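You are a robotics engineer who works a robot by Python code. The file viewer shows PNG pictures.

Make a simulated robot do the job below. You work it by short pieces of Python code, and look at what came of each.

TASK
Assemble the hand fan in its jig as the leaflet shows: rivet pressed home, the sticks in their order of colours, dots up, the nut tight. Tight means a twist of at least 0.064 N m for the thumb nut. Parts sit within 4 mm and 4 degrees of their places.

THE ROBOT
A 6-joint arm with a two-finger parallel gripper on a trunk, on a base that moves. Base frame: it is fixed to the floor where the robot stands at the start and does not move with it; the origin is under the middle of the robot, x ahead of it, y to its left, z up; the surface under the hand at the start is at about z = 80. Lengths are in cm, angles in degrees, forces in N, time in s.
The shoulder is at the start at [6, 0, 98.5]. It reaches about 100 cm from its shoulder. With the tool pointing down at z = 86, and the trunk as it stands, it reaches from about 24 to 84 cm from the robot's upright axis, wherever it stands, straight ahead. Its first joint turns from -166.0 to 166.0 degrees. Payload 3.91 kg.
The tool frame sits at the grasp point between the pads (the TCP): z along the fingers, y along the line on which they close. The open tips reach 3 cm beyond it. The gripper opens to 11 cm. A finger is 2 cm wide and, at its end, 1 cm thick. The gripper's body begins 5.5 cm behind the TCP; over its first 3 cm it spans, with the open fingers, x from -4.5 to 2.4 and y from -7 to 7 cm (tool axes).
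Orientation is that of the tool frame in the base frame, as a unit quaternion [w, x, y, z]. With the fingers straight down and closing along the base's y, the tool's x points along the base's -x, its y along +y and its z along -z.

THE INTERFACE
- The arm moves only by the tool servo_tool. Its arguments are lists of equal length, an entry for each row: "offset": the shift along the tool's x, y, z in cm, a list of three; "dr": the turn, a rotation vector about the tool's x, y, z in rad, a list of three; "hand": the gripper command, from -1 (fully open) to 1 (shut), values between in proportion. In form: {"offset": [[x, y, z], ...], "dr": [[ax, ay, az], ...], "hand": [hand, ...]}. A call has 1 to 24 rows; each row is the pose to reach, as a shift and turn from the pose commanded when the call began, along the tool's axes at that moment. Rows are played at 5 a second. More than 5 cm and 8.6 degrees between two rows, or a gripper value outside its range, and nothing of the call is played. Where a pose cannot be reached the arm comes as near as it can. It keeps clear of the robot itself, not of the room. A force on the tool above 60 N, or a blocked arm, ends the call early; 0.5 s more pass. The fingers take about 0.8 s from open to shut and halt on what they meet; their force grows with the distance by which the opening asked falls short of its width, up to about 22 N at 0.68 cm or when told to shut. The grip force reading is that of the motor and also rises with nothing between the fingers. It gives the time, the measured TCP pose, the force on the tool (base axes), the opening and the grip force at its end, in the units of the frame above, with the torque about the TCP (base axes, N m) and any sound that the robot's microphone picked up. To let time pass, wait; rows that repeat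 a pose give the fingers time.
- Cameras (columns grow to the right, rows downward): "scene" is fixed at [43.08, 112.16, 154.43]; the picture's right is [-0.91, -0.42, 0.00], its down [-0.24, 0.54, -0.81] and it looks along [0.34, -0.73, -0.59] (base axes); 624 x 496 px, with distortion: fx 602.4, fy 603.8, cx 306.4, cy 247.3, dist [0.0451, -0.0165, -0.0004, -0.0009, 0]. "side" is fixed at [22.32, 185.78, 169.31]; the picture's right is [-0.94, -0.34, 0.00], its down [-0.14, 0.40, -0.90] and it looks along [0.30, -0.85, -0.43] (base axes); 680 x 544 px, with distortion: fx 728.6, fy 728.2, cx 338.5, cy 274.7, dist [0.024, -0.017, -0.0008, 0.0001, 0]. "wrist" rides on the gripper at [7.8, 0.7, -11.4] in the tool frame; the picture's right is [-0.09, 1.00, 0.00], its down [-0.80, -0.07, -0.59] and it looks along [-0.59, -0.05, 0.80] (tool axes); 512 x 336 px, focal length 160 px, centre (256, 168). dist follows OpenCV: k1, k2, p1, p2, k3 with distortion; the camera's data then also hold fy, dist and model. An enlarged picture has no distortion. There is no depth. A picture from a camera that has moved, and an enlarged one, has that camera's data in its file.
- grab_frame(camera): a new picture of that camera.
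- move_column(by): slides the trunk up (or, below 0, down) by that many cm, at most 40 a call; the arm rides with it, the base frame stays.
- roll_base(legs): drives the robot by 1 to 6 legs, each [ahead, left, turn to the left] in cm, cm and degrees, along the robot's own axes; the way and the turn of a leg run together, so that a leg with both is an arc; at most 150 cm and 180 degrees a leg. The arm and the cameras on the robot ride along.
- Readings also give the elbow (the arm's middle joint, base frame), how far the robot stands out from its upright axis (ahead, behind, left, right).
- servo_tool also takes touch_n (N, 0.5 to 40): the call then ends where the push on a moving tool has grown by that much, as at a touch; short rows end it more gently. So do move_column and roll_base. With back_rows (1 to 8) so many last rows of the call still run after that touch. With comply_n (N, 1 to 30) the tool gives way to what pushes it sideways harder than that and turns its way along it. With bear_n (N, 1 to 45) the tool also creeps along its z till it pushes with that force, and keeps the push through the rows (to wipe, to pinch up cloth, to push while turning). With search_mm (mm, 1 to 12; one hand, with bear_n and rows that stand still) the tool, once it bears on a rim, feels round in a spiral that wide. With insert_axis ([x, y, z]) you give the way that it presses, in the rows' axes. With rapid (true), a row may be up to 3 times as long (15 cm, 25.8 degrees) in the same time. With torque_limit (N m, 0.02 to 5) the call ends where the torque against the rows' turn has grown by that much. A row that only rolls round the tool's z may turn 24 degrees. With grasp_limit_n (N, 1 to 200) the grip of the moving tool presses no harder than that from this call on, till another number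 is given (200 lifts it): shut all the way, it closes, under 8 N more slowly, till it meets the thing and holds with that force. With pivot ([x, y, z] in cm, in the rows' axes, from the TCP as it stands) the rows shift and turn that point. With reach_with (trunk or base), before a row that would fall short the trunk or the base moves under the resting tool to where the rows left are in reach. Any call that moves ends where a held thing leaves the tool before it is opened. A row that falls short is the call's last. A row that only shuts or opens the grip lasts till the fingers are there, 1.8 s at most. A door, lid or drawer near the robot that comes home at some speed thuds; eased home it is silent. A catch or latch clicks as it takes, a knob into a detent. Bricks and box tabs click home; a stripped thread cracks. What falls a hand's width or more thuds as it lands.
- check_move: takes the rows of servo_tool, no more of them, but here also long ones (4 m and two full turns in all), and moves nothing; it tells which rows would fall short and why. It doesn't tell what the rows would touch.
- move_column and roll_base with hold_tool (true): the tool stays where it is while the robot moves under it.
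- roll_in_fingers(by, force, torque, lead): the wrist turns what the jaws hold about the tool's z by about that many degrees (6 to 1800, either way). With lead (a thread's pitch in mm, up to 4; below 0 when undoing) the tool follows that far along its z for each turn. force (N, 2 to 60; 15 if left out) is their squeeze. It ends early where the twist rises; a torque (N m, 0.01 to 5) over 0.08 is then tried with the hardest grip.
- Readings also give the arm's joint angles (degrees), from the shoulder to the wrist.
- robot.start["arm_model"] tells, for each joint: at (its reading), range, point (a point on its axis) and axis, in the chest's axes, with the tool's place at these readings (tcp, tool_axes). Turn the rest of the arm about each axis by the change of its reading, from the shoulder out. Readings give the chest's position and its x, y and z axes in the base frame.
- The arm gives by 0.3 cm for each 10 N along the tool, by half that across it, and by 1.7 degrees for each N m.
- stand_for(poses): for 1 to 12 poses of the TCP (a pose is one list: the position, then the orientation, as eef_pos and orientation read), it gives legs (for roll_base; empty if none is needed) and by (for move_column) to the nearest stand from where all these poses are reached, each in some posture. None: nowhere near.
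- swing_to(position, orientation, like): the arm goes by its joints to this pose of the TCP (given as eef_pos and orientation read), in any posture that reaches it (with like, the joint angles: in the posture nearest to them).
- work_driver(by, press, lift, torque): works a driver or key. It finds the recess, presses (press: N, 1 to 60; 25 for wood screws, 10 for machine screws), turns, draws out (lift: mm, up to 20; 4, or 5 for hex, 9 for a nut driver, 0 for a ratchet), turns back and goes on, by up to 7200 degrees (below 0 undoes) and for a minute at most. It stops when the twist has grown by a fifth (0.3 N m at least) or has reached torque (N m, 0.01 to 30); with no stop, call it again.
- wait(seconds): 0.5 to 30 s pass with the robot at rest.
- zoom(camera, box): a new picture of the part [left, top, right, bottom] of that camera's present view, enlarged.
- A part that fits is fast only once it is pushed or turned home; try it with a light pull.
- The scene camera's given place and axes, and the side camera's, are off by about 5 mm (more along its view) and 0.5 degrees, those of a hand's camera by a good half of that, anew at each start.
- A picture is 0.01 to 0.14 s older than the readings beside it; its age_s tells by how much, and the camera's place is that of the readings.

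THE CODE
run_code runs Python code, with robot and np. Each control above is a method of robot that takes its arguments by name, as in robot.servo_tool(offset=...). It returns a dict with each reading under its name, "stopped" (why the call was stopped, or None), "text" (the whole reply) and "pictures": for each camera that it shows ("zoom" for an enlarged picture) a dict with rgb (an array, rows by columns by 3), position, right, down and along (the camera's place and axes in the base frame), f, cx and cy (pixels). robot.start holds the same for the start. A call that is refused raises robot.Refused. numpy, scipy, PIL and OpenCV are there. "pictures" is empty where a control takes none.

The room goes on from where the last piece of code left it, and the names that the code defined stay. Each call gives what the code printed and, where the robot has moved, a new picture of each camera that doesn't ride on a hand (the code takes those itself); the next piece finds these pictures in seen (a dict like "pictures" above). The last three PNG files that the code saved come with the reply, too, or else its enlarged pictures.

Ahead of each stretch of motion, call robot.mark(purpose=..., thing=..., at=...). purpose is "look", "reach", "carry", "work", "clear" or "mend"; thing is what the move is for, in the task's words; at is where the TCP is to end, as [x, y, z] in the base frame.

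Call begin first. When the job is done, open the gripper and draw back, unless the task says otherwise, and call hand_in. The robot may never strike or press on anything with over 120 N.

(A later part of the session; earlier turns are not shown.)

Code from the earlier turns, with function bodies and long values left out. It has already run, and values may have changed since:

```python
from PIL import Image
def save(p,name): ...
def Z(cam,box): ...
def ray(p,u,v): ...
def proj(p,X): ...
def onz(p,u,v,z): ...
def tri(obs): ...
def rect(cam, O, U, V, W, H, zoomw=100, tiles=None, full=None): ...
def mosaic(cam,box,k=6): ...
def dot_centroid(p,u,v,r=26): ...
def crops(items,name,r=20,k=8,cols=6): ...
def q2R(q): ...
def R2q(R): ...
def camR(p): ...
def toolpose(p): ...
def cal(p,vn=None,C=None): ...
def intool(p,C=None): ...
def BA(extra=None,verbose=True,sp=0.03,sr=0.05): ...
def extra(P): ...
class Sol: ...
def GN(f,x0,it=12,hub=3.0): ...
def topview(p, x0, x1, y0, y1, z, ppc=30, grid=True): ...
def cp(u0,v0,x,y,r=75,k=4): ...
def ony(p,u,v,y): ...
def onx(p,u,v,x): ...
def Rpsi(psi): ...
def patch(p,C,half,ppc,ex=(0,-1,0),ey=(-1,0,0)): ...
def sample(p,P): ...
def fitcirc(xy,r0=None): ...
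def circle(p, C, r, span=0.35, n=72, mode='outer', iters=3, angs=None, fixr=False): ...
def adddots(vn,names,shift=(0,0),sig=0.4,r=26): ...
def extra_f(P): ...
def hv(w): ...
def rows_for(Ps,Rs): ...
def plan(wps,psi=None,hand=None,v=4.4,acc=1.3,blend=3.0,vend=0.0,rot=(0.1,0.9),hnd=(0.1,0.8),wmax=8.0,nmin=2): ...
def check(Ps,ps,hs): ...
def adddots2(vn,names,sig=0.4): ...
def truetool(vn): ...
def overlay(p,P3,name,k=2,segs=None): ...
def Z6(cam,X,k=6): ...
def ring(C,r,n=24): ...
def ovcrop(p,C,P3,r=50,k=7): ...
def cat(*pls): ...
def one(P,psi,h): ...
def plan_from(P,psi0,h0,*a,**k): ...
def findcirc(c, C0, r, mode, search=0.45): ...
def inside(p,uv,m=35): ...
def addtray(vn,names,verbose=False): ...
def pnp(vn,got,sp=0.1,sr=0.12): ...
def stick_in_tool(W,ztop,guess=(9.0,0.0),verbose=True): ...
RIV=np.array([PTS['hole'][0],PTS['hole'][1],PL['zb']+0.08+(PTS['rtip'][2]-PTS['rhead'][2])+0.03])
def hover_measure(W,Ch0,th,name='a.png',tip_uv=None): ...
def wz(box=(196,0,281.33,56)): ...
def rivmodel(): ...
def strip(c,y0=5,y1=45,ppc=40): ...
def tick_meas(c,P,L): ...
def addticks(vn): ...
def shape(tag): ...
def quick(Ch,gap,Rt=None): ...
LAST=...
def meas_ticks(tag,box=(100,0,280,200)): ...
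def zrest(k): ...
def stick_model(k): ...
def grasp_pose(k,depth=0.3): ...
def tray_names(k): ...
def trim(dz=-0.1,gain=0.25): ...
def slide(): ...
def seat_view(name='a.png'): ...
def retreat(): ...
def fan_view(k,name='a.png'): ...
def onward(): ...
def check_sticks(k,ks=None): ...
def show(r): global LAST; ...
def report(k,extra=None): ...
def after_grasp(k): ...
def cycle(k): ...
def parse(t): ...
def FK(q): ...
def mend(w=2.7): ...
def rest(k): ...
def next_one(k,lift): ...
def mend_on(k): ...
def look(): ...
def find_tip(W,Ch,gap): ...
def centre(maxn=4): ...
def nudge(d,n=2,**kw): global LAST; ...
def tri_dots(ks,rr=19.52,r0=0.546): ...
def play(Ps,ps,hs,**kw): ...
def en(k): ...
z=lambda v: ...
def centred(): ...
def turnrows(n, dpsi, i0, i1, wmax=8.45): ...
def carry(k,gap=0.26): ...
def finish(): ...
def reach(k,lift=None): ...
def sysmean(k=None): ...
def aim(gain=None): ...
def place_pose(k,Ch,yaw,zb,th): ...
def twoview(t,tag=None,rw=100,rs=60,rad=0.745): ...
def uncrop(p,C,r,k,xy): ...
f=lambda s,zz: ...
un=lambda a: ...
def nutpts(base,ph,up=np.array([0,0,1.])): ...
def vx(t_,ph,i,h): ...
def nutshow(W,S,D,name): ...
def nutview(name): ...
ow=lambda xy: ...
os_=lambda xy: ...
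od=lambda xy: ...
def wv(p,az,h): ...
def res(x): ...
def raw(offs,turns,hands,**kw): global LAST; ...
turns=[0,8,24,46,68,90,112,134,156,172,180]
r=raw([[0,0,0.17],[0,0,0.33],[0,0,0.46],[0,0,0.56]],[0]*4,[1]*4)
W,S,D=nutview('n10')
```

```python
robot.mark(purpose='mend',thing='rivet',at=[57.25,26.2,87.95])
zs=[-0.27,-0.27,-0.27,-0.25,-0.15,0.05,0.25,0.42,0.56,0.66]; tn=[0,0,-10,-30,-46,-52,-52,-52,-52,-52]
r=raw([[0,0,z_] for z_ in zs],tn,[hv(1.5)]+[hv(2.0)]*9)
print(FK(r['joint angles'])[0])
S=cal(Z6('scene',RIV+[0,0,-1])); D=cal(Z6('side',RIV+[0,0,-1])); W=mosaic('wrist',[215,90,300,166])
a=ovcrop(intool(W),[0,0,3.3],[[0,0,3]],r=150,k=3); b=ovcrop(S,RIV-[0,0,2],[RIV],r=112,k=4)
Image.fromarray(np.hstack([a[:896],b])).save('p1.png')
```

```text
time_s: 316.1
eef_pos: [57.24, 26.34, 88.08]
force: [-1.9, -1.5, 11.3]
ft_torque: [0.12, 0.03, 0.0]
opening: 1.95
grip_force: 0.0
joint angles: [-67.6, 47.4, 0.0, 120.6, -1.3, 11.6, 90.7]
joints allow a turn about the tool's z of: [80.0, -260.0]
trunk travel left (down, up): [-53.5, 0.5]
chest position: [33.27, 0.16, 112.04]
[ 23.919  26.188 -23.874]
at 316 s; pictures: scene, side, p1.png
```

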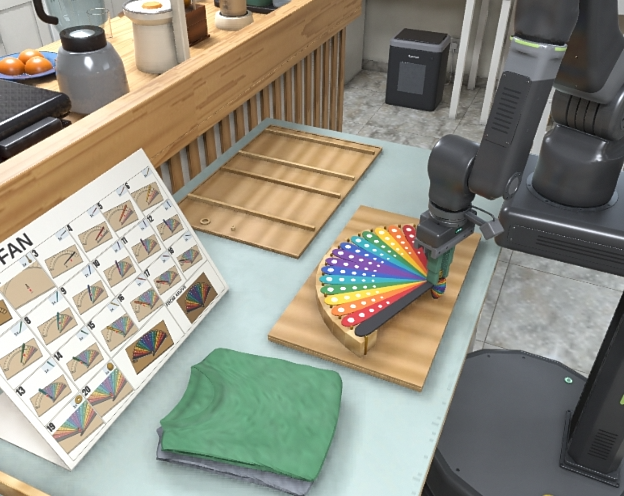

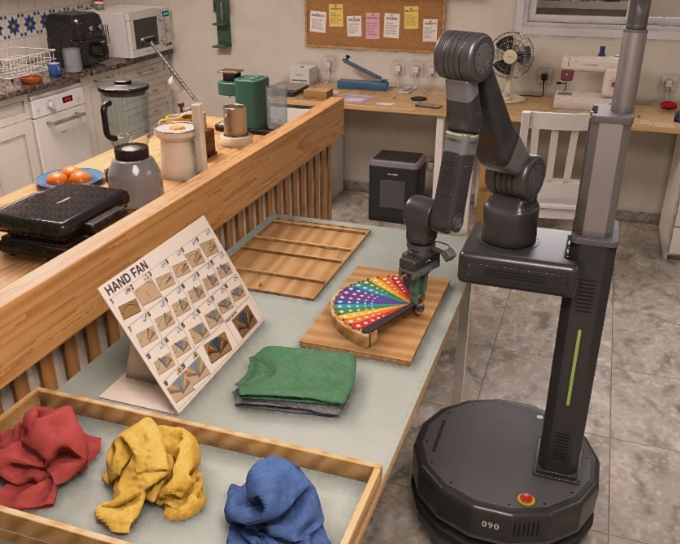

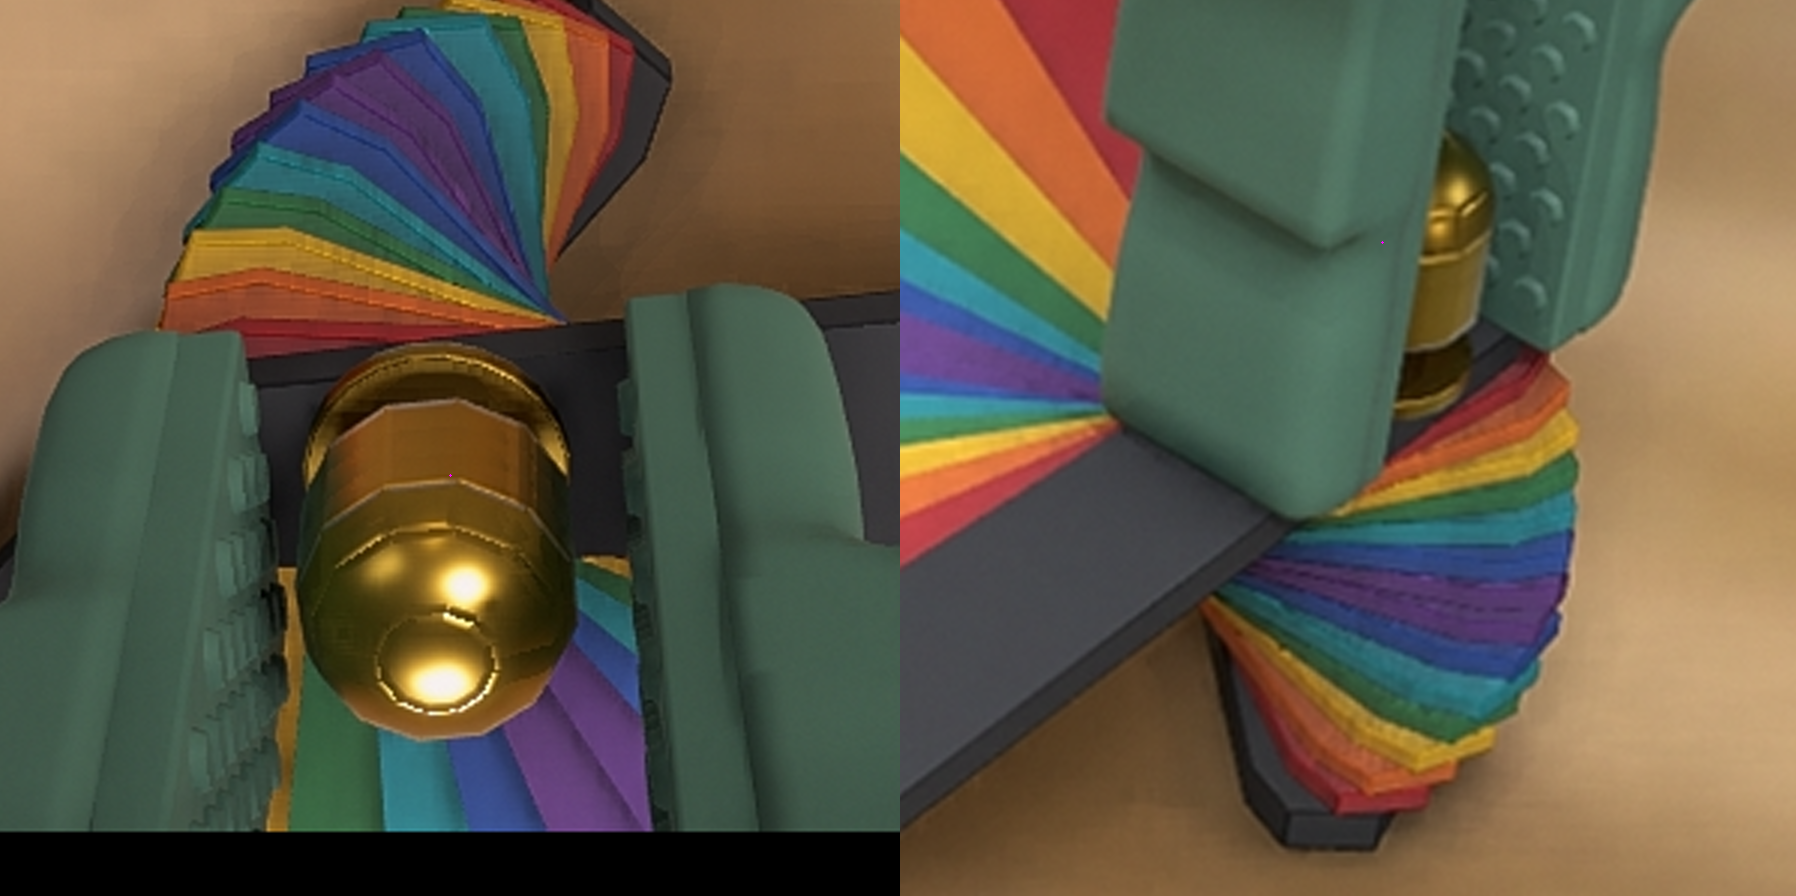

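```python
r=raw([[0,0,z_] for z_ in (0.18,0.36,0.52)],[0]*3,[hv(2.0)]*3)
print(FK(r['joint angles'])[0])
S=cal(Z6('scene',RIV+[0,0,-1])); W=mosaic('wrist',[215,90,300,166])
a=ovcrop(intool(W),[0,0,3.3],[[0,0,3]],r=150,k=3); b=ovcrop(S,RIV-[0,0,2],[RIV],r=112,k=4)
Image.fromarray(np.hstack([a[:896],b])).save('p2.png')
```

```text
time_s: 316.9
eef_pos: [57.22, 26.34, 88.04]
force: [-1.6, -0.4, 27.0]
ft_torque: [0.15, -0.03, -0.02]
opening: 1.95
grip_force: 0.0
joint angles: [-67.5, 47.6, 0.0, 120.5, -1.2, 11.4, 90.6]
joints allow a turn about the tool's z of: [80.0, -260.0]
trunk travel left (down, up): [-53.5, 0.5]
chest position: [33.16, -0.04, 111.99]
[ 23.986  26.23  -23.98 ]
at 317 s; pictures: scene, side, p2.png
```

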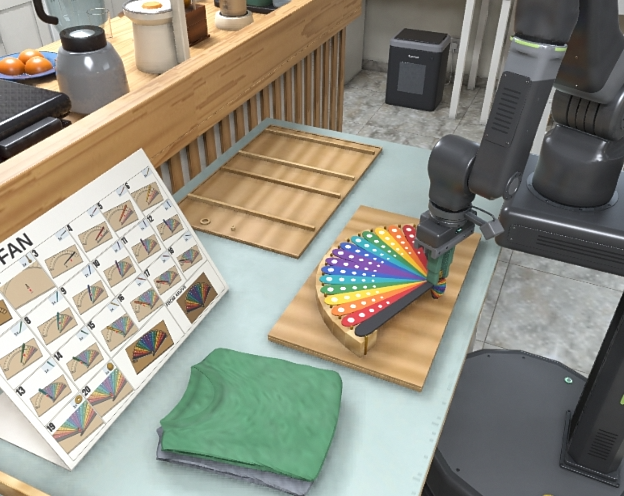

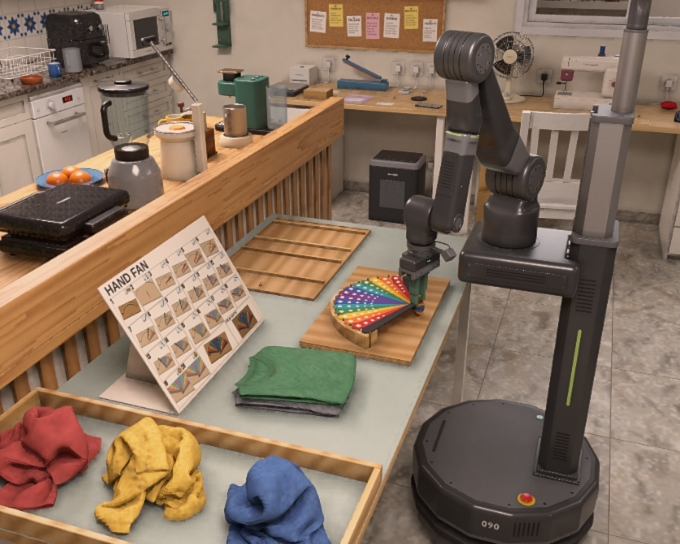

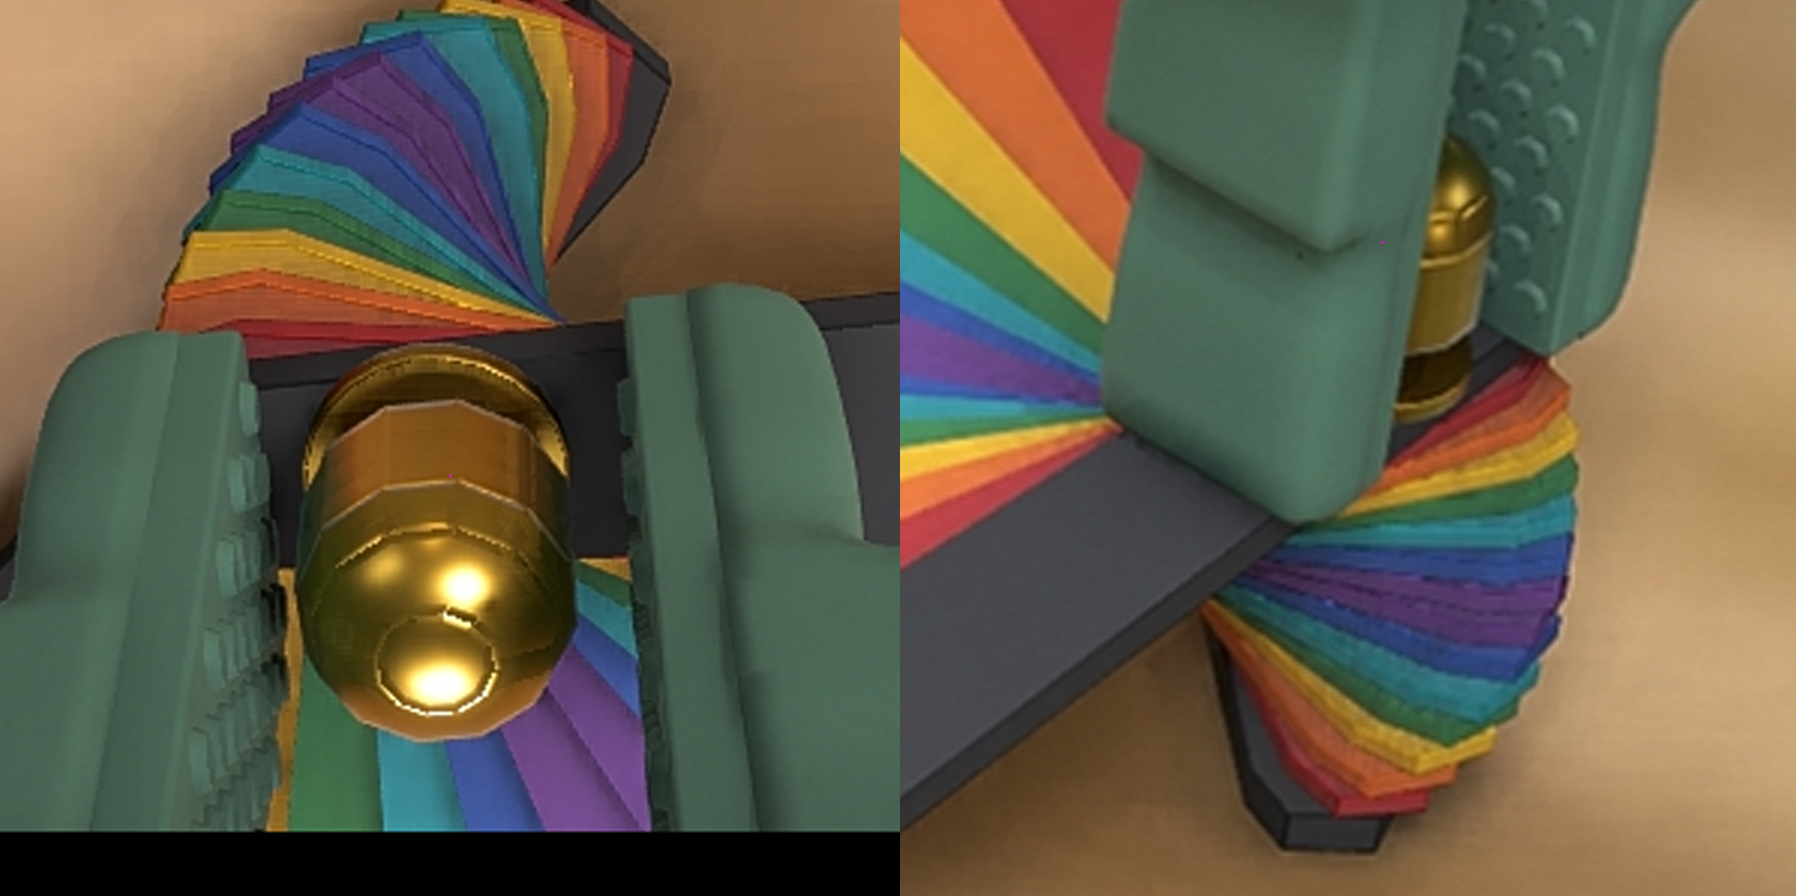

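```python
robot.mark(purpose='mend',thing='rivet',at=[57.25,26.2,89.95])
zs=[-0.8,-2.1,-3.1,-3.3,-3.3,-3.05,-2.8,-2.55,-2.3,-2.15]
hs=[hv(2.0)]*4+[hv(0.1)]*6
r=raw([[0,0,z_] for z_ in zs],[0]*10,hs)
print(FK(r['joint angles'])[0])
S=cal(Z6('scene',RIV+[0,0,-1])); W=mosaic('wrist',[215,90,300,166])
a=ovcrop(intool(W),[0,0,3.8],[[0,0,3]],r=150,k=3); b=ovcrop(S,RIV-[0,0,1],[RIV],r=112,k=4)
Image.fromarray(np.hstack([a[:896],b])).save('p3.png')
```

```text
time_s: 319.9
eef_pos: [57.23, 26.26, 90.08]
force: [-0.4, -1.1, 27.1]
ft_torque: [-0.04, 0.04, 0.01]
opening: 0.0
grip_force: 17.3
joint angles: [-67.6, 43.7, 0.0, 120.8, -1.0, 15.5, 90.6]
joints allow a turn about the tool's z of: [80.0, -260.0]
trunk travel left (down, up): [-53.5, 0.5]
chest position: [33.15, -0.04, 112.0]
[ 23.865  26.051 -21.893]
at 320 s; pictures: scene, side, p3.png
```

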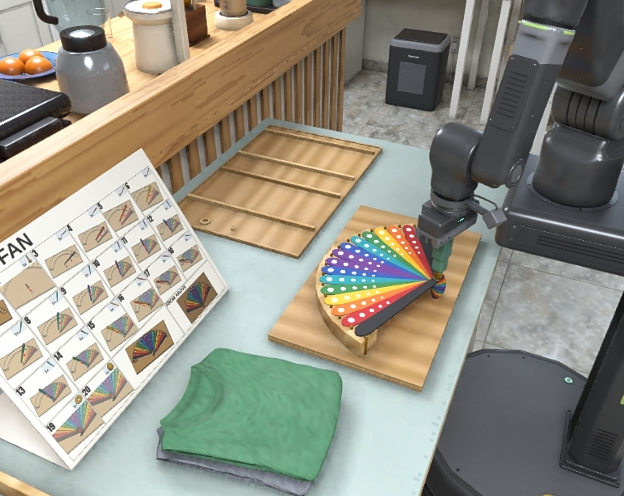

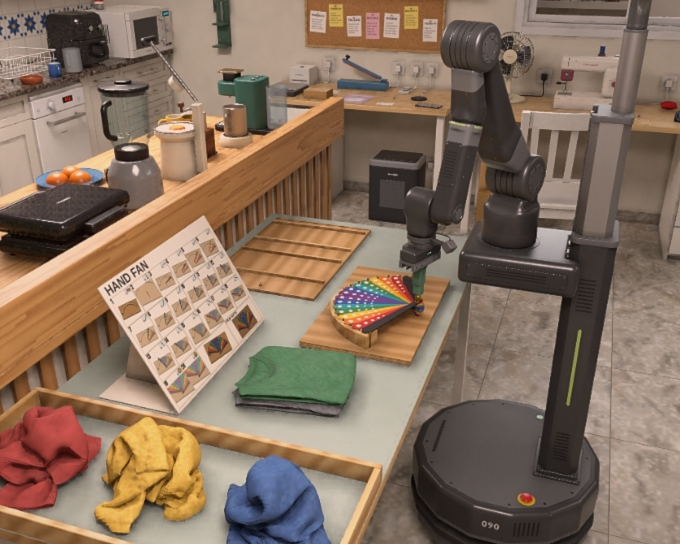

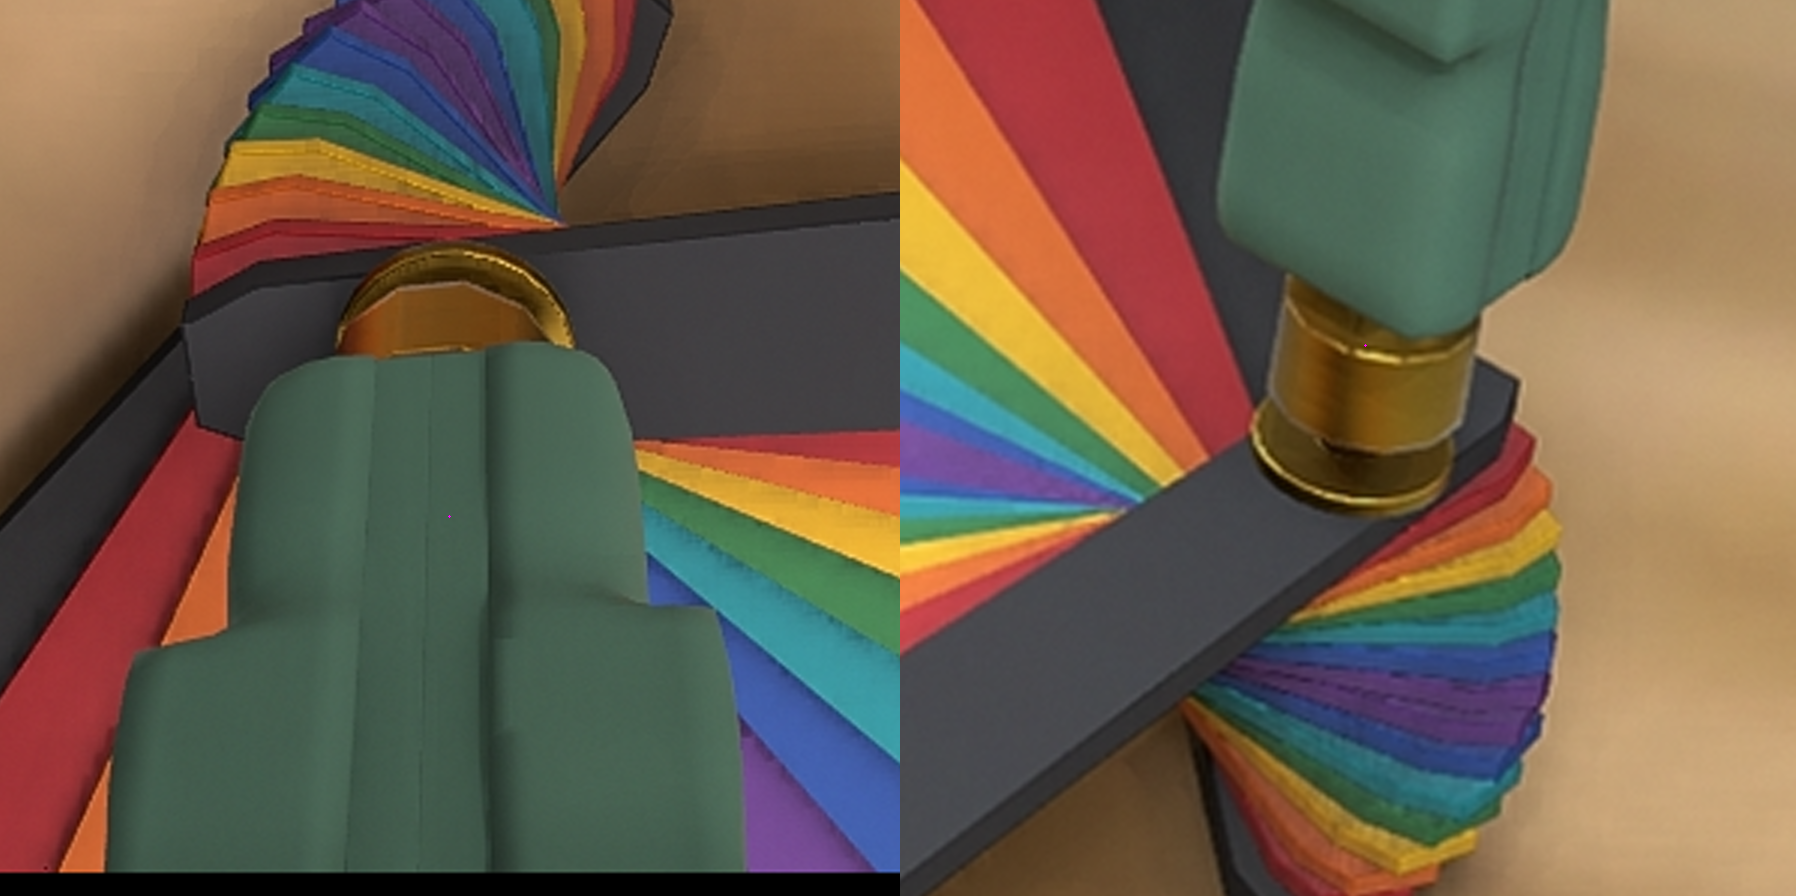

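```python
robot.mark(purpose='mend',thing='thumb nut',at=[57.25,26.2,90.0])
S0,W0=S,W
tn=[-6,-20,-40,-60,-80,-100,-120,-140,-160,-180,-200,-215,-225]
r=raw([[0,0,0]]*len(tn),tn,[hv(0.1)]*len(tn))
print(FK(r['joint angles'])[0])
S=cal(Z6('scene',RIV+[0,0,-1])); W=mosaic('wrist',[215,90,300,166])
a=ovcrop(S0,RIV-[0,0,0],[RIV],r=56,k=8); b=ovcrop(S,RIV-[0,0,0],[RIV],r=56,k=8)
Image.fromarray(np.hstack([a,b])).save('p4.png'); Image.fromarray(ovcrop(intool(W),[0,0,3.8],[[0,0,3]],r=150,k=3)).save('p5.png')
```

```text
time_s: 322.9
eef_pos: [57.38, 26.3, 90.13]
force: [-0.1, -0.5, 29.0]
ft_torque: [0.02, 0.01, -0.05]
opening: 0.0
grip_force: 17.4
joint angles: [-67.3, 43.5, 0.0, 120.4, -0.1, 15.9, -135.6]
joints allow a turn about the tool's z of: [310.0, -40.0]
trunk travel left (down, up): [-53.5, 0.5]
chest position: [33.16, -0.06, 111.97]
heard: snap
[ 24.013  26.204 -21.777]
at 323 s; pictures: scene, side, p4.png, p5.png
```

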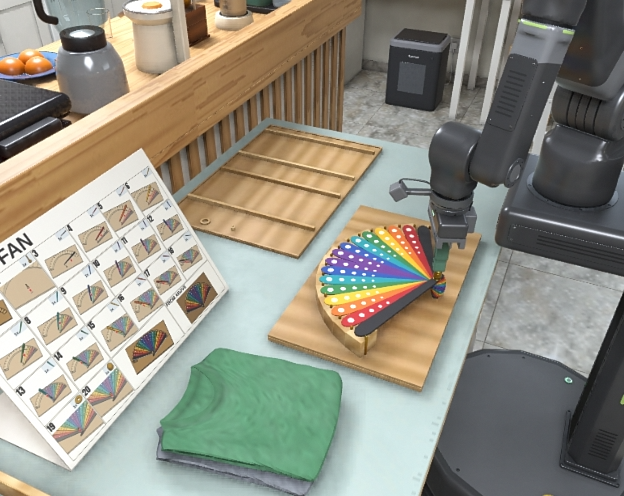

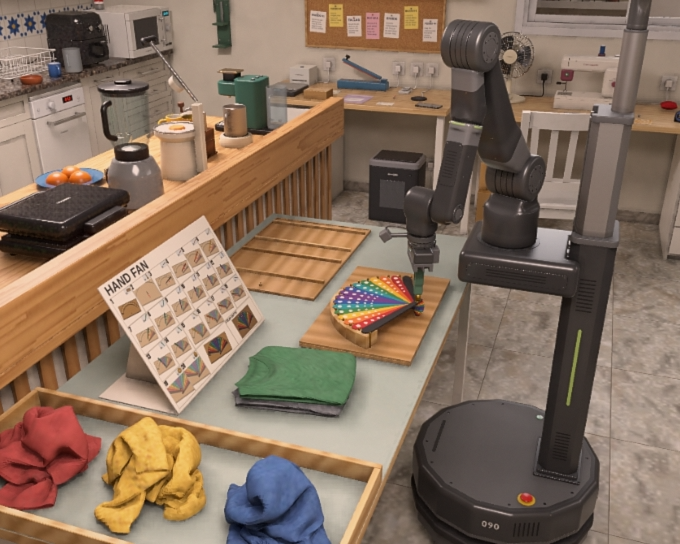

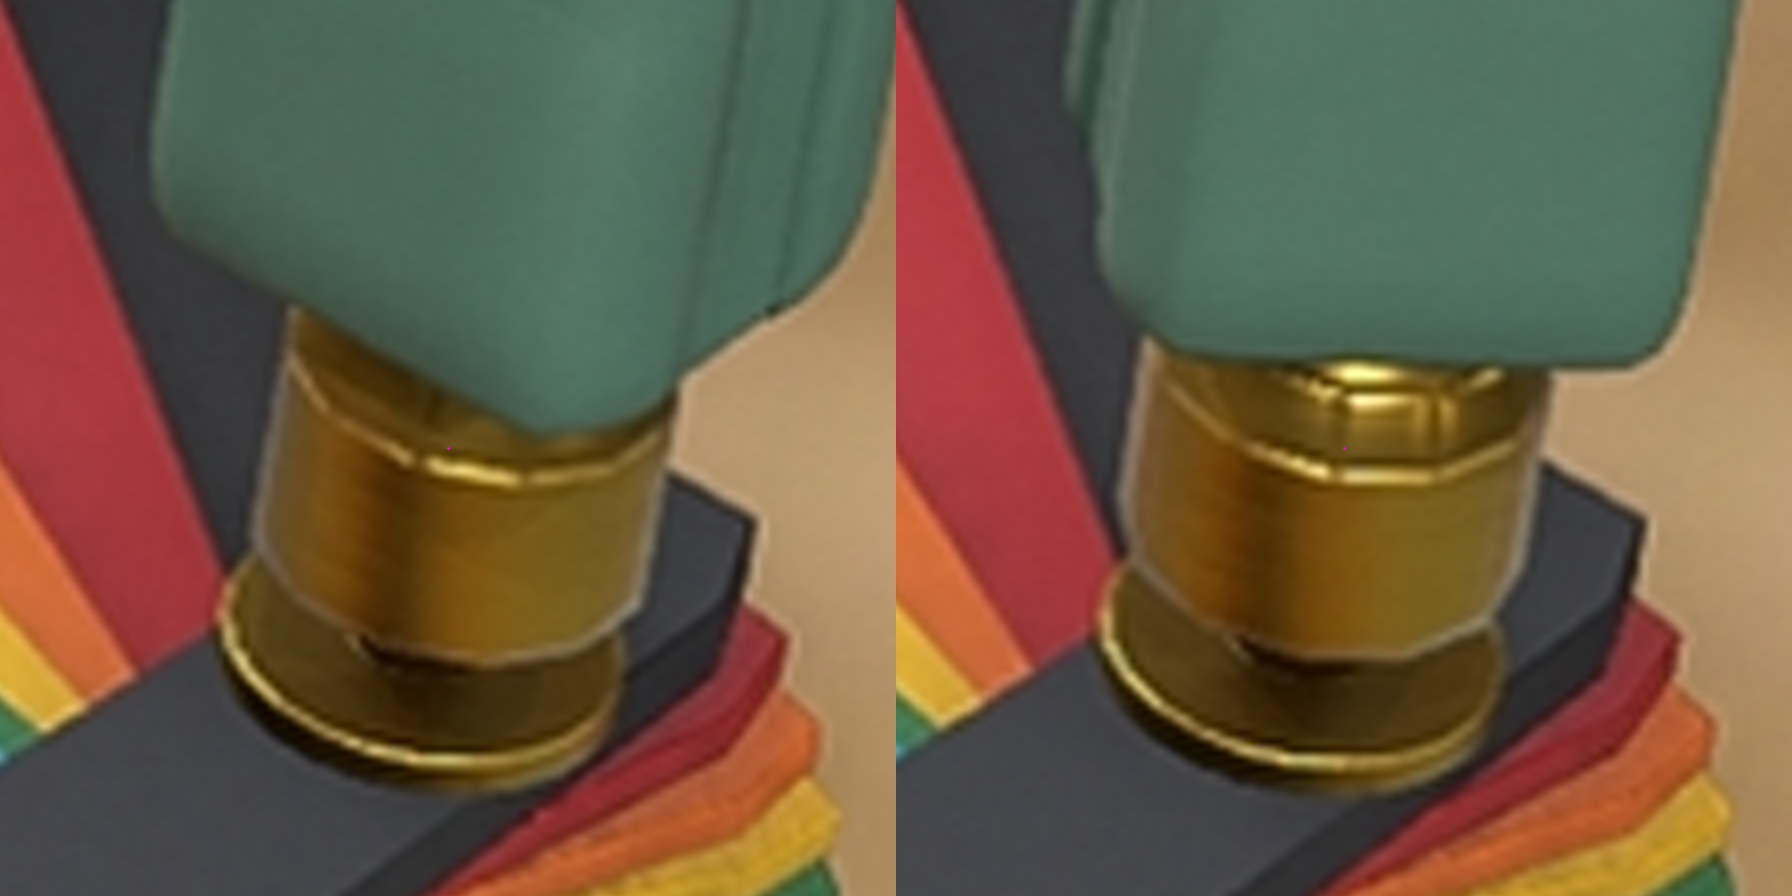

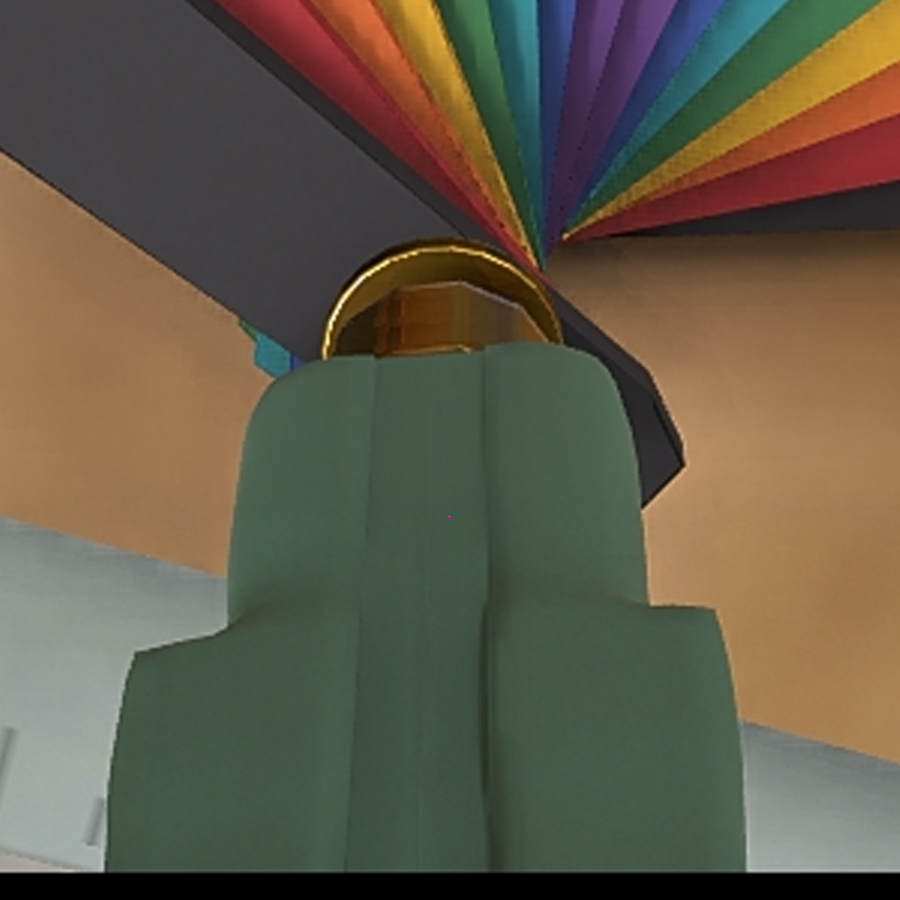

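```python
robot.mark(purpose='work',thing='thumb nut',at=[57.25,26.2,89.9])
S0,W0=S,W
tn=[6,20]+list(range(42,286,22))+[295,300]
r=raw([[0,0,0]]*len(tn),tn,[hv(0.1)]*len(tn))
print(FK(r['joint angles'])[0])
S=cal(Z6('scene',RIV+[0,0,-1])); W=mosaic('wrist',[215,90,300,166])
a=ovcrop(S0,RIV-[0,0,0],[RIV],r=56,k=8); b=ovcrop(S,RIV-[0,0,0],[RIV],r=56,k=8)
Image.fromarray(np.hstack([a,b])).save('p4.png'); Image.fromarray(ovcrop(intool(W),[0,0,3.8],[[0,0,3]],r=150,k=3)).save('p5.png')
```

```text
time_s: 326.5
eef_pos: [57.22, 26.34, 90.11]
force: [0.1, -0.2, 26.1]
ft_torque: [0.05, 0.11, -0.03]
opening: 0.0
grip_force: 16.8
joint angles: [-67.4, 43.6, 0.0, 120.4, 0.3, 15.6, 164.1]
joints allow a turn about the tool's z of: [10.0, -340.0]
trunk travel left (down, up): [-53.5, 0.5]
chest position: [33.15, -0.03, 111.97]
heard: pop
[ 23.94   26.273 -21.843]
at 326 s; pictures: scene, side, p4.png, p5.png
```

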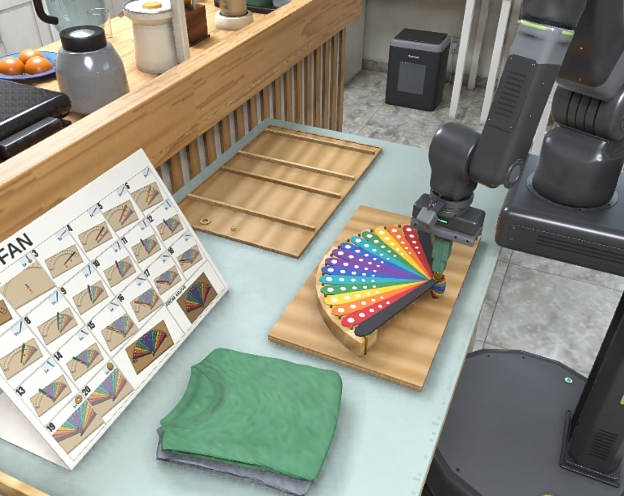

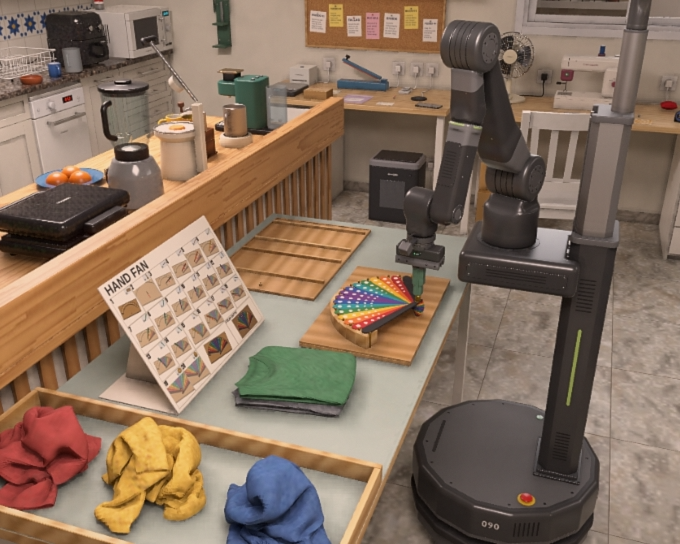

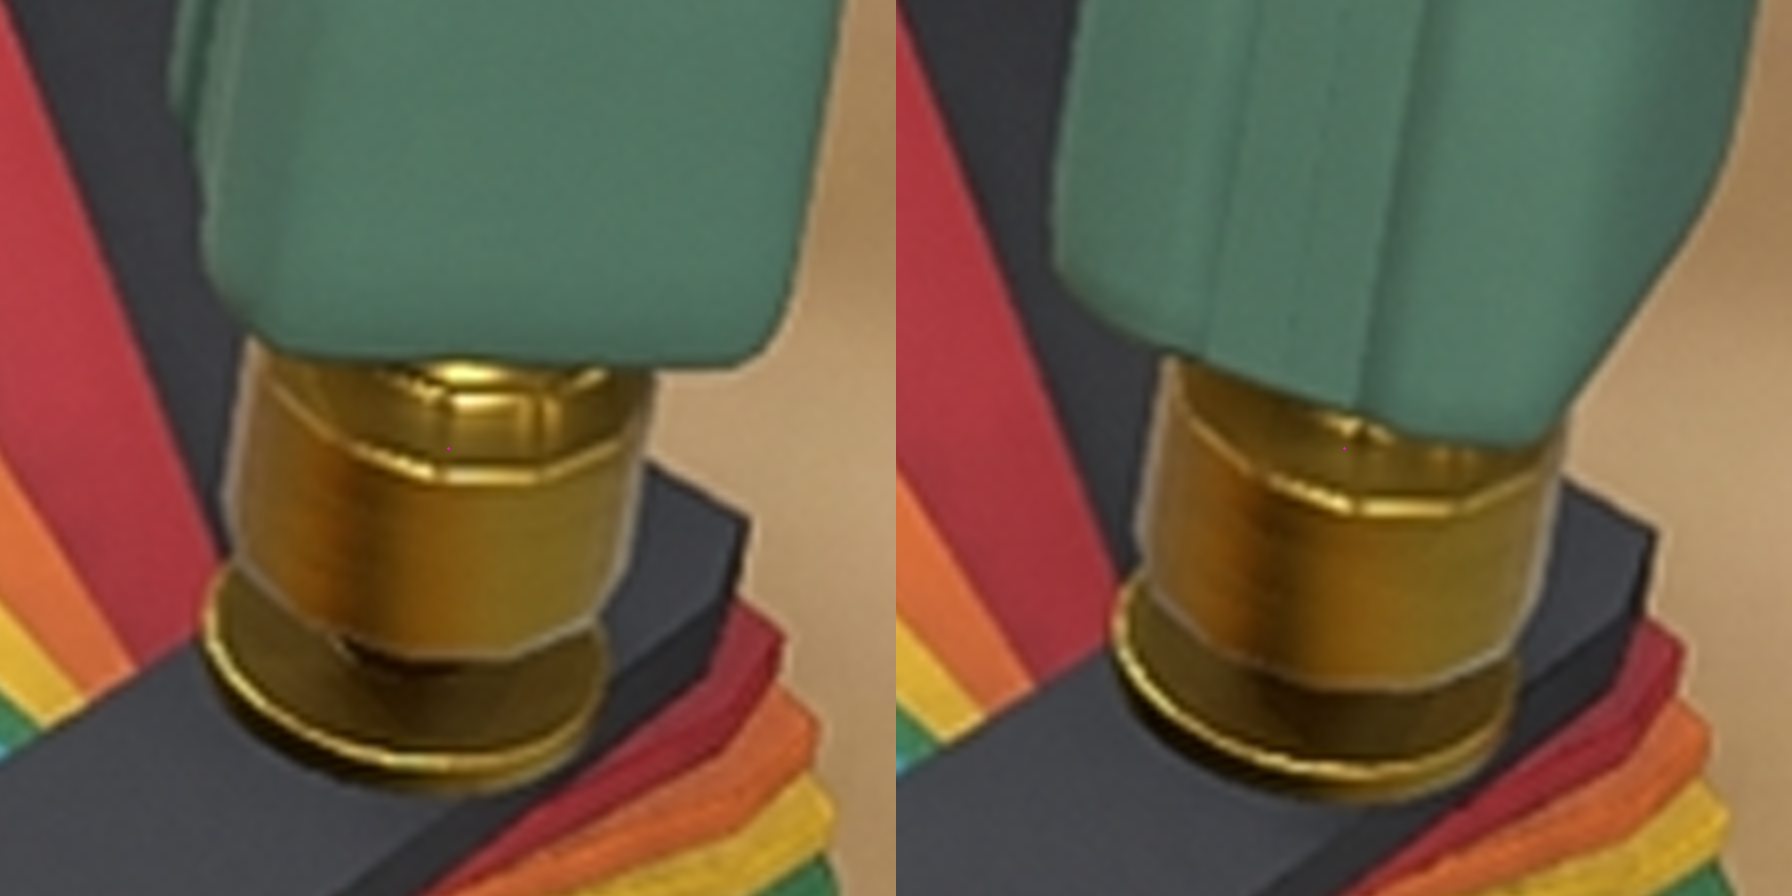

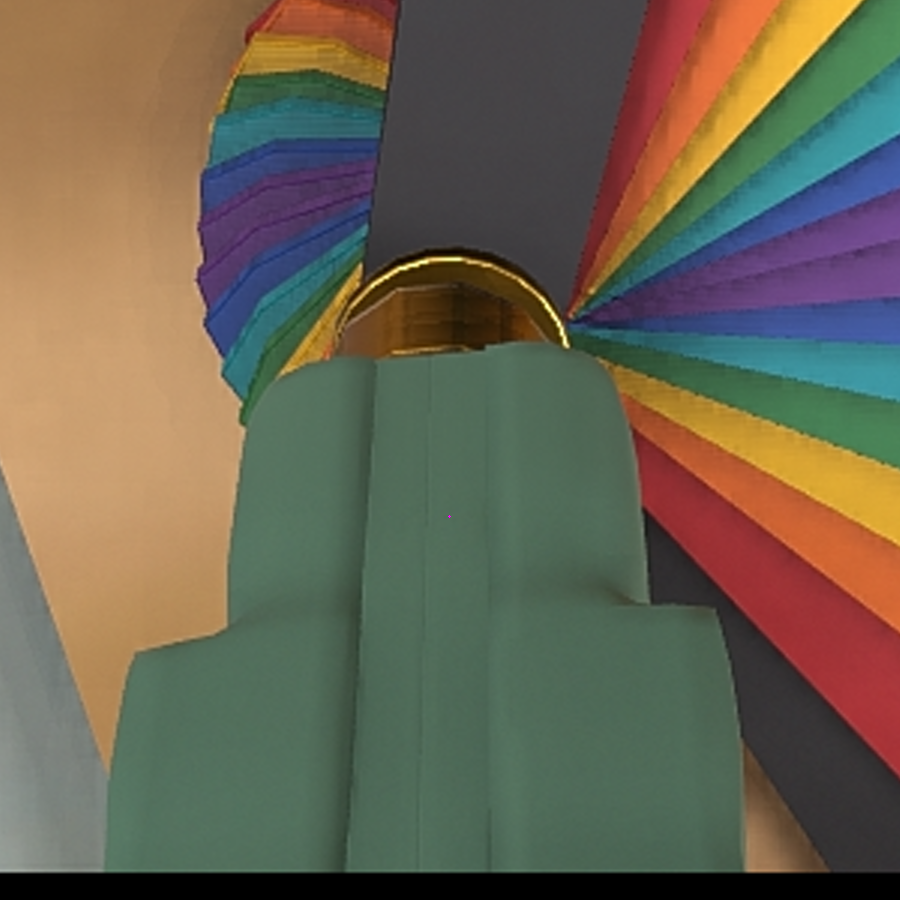

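```python
robot.mark(purpose='mend',thing='rivet',at=[57.25,26.2,90.0])
def look2(name):
    global S,W,S0,W0
    S0,W0=S,W; S=cal(Z6('scene',RIV+[0,0,-1])); W=mosaic('wrist',[215,90,300,166])
    a=ovcrop(S0,RIV,[RIV],r=45,k=8); b=ovcrop(S,RIV,[RIV],r=45,k=8); c=ovcrop(intool(W),[0,0,5.0],[[0,0,3]],r=60,k=6)[:,60:660]
    Image.fromarray(np.hstack([a,b,c])).save(name+'.png'); print(FK(LAST['joint angles'])[0])
tn=[-6,-20]+list(range(-43,-300,-23))+[-314,-322]
r=raw([[0,0,0]]*len(tn),tn,[hv(0.1)]*len(tn)); look2('q1')
```

```text
time_s: 330.0
eef_pos: [57.32, 26.35, 90.18]
force: [2.0, -1.0, 29.7]
ft_torque: [0.05, -0.02, -0.04]
opening: 0.0
grip_force: 16.9
joint angles: [-67.6, 43.5, 0.0, 120.8, -1.5, 15.5, -155.8]
joints allow a turn about the tool's z of: [330.0, -10.0]
trunk travel left (down, up): [-53.5, 0.5]
chest position: [33.17, -0.06, 111.97]
heard: snap
[ 23.959  26.158 -21.769]
at 330 s; pictures: scene, side
```

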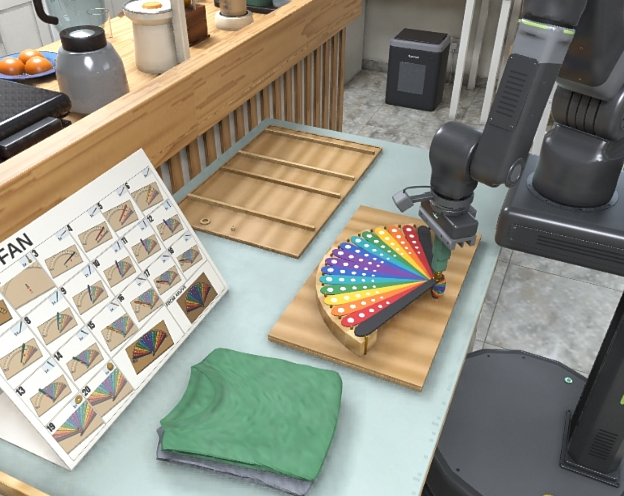

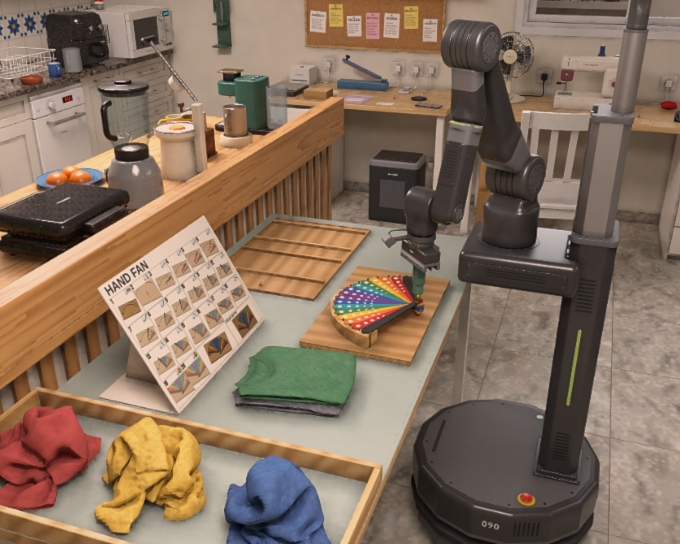

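```python
def show2(name):
    a=ovcrop(S0,RIV,[RIV],r=45,k=8)[:,40:680]; b=ovcrop(S,RIV,[RIV],r=45,k=8)[:,40:680]; c=ovcrop(intool(W),[0,0,5.0],[[0,0,3]],r=60,k=6)[:,60:660]
    Image.fromarray(np.hstack([a,b,c])).save(name+'.png'); print(FK(LAST['joint angles'])[0])
def look2(name):
    global S,W,S0,W0
    S0,W0=S,W; S=cal(Z6('scene',RIV+[0,0,-1])); W=mosaic('wrist',[215,90,300,166]); show2(name)
show2('q1b')
z=robot.zoom(camera='side',box=[400,280,440,312]); print(z.keys()); print(z['text'][:600])
```

```text
[ 23.959  26.158 -21.769]
dict_keys(['stopped', 'text', '15.82 times; it has an f, cx and cy of its own', 'pictures'])
15.82 times; it has an f, cx and cy of its own
at 330 s; pictures: q1b.png
```

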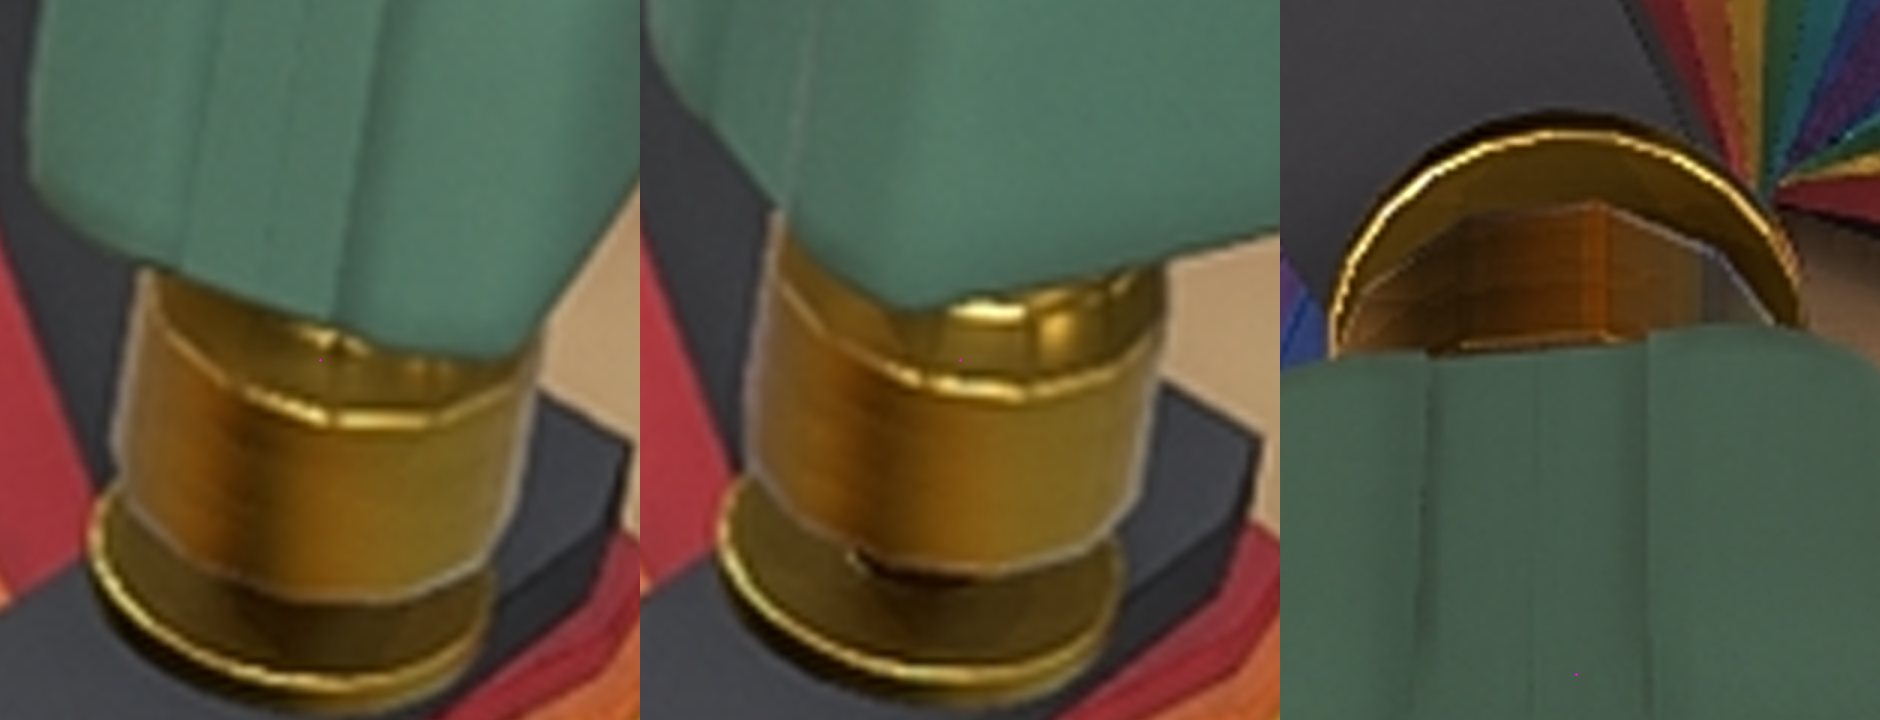

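```python
robot.mark(purpose='work',thing='thumb nut',at=[57.25,26.2,89.9])
r=raw([[0,0,z_] for z_ in (-0.3,-0.55,-0.68)],[0]*3,[hv(0.1)]*3)
```

```text
time_s: 330.6
eef_pos: [57.34, 26.36, 90.19]
force: [-0.4, -1.1, 9.6]
ft_torque: [0.0, 0.03, -0.02]
opening: 0.0
grip_force: 17.3
joint angles: [-67.6, 43.4, 0.0, 120.7, -1.5, 15.9, -155.9]
joints allow a turn about the tool's z of: [330.0, -10.0]
trunk travel left (down, up): [-53.5, 0.5]
chest position: [33.25, 0.08, 111.93]
at 331 s; pictures: scene, side
```

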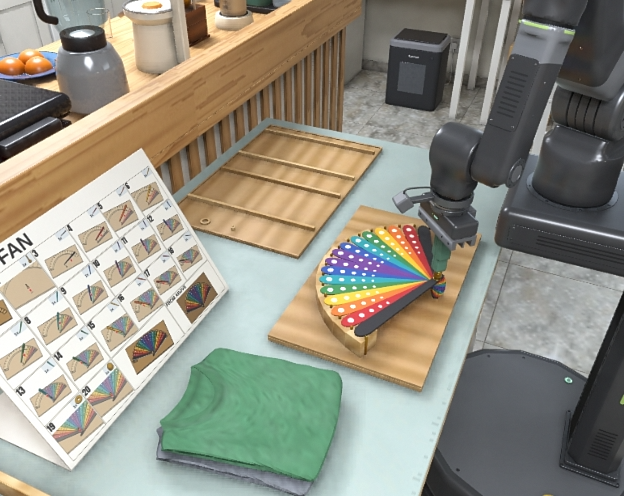

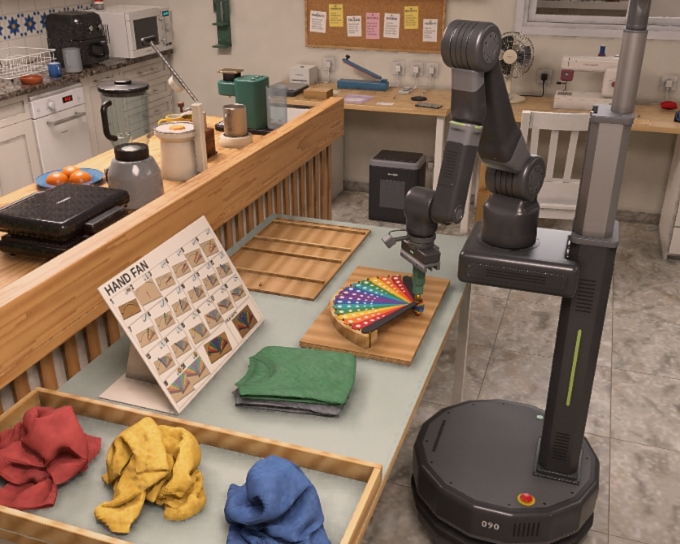

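```python
tn=[2,12,30]+list(range(53,300,23))+[302,318,326]
r=raw([[0,0,0]]*len(tn),tn,[hv(0.1)]*len(tn),bear_n=6.5); look2('q2')
```

```text
time_s: 334.7
eef_pos: [57.29, 26.36, 90.12]
force: [-0.2, -0.2, 5.1]
ft_torque: [-0.02, 0.02, 0.02]
opening: 0.0
grip_force: 16.6
joint angles: [-67.5, 43.5, 0.0, 120.5, -0.7, 16.1, 169.2]
joints allow a turn about the tool's z of: [0.0, -340.0]
trunk travel left (down, up): [-53.5, 0.5]
chest position: [33.28, 0.1, 111.95]
heard: pop
[ 23.934  26.147 -21.767]
at 335 s; pictures: scene, side, q2.png
```

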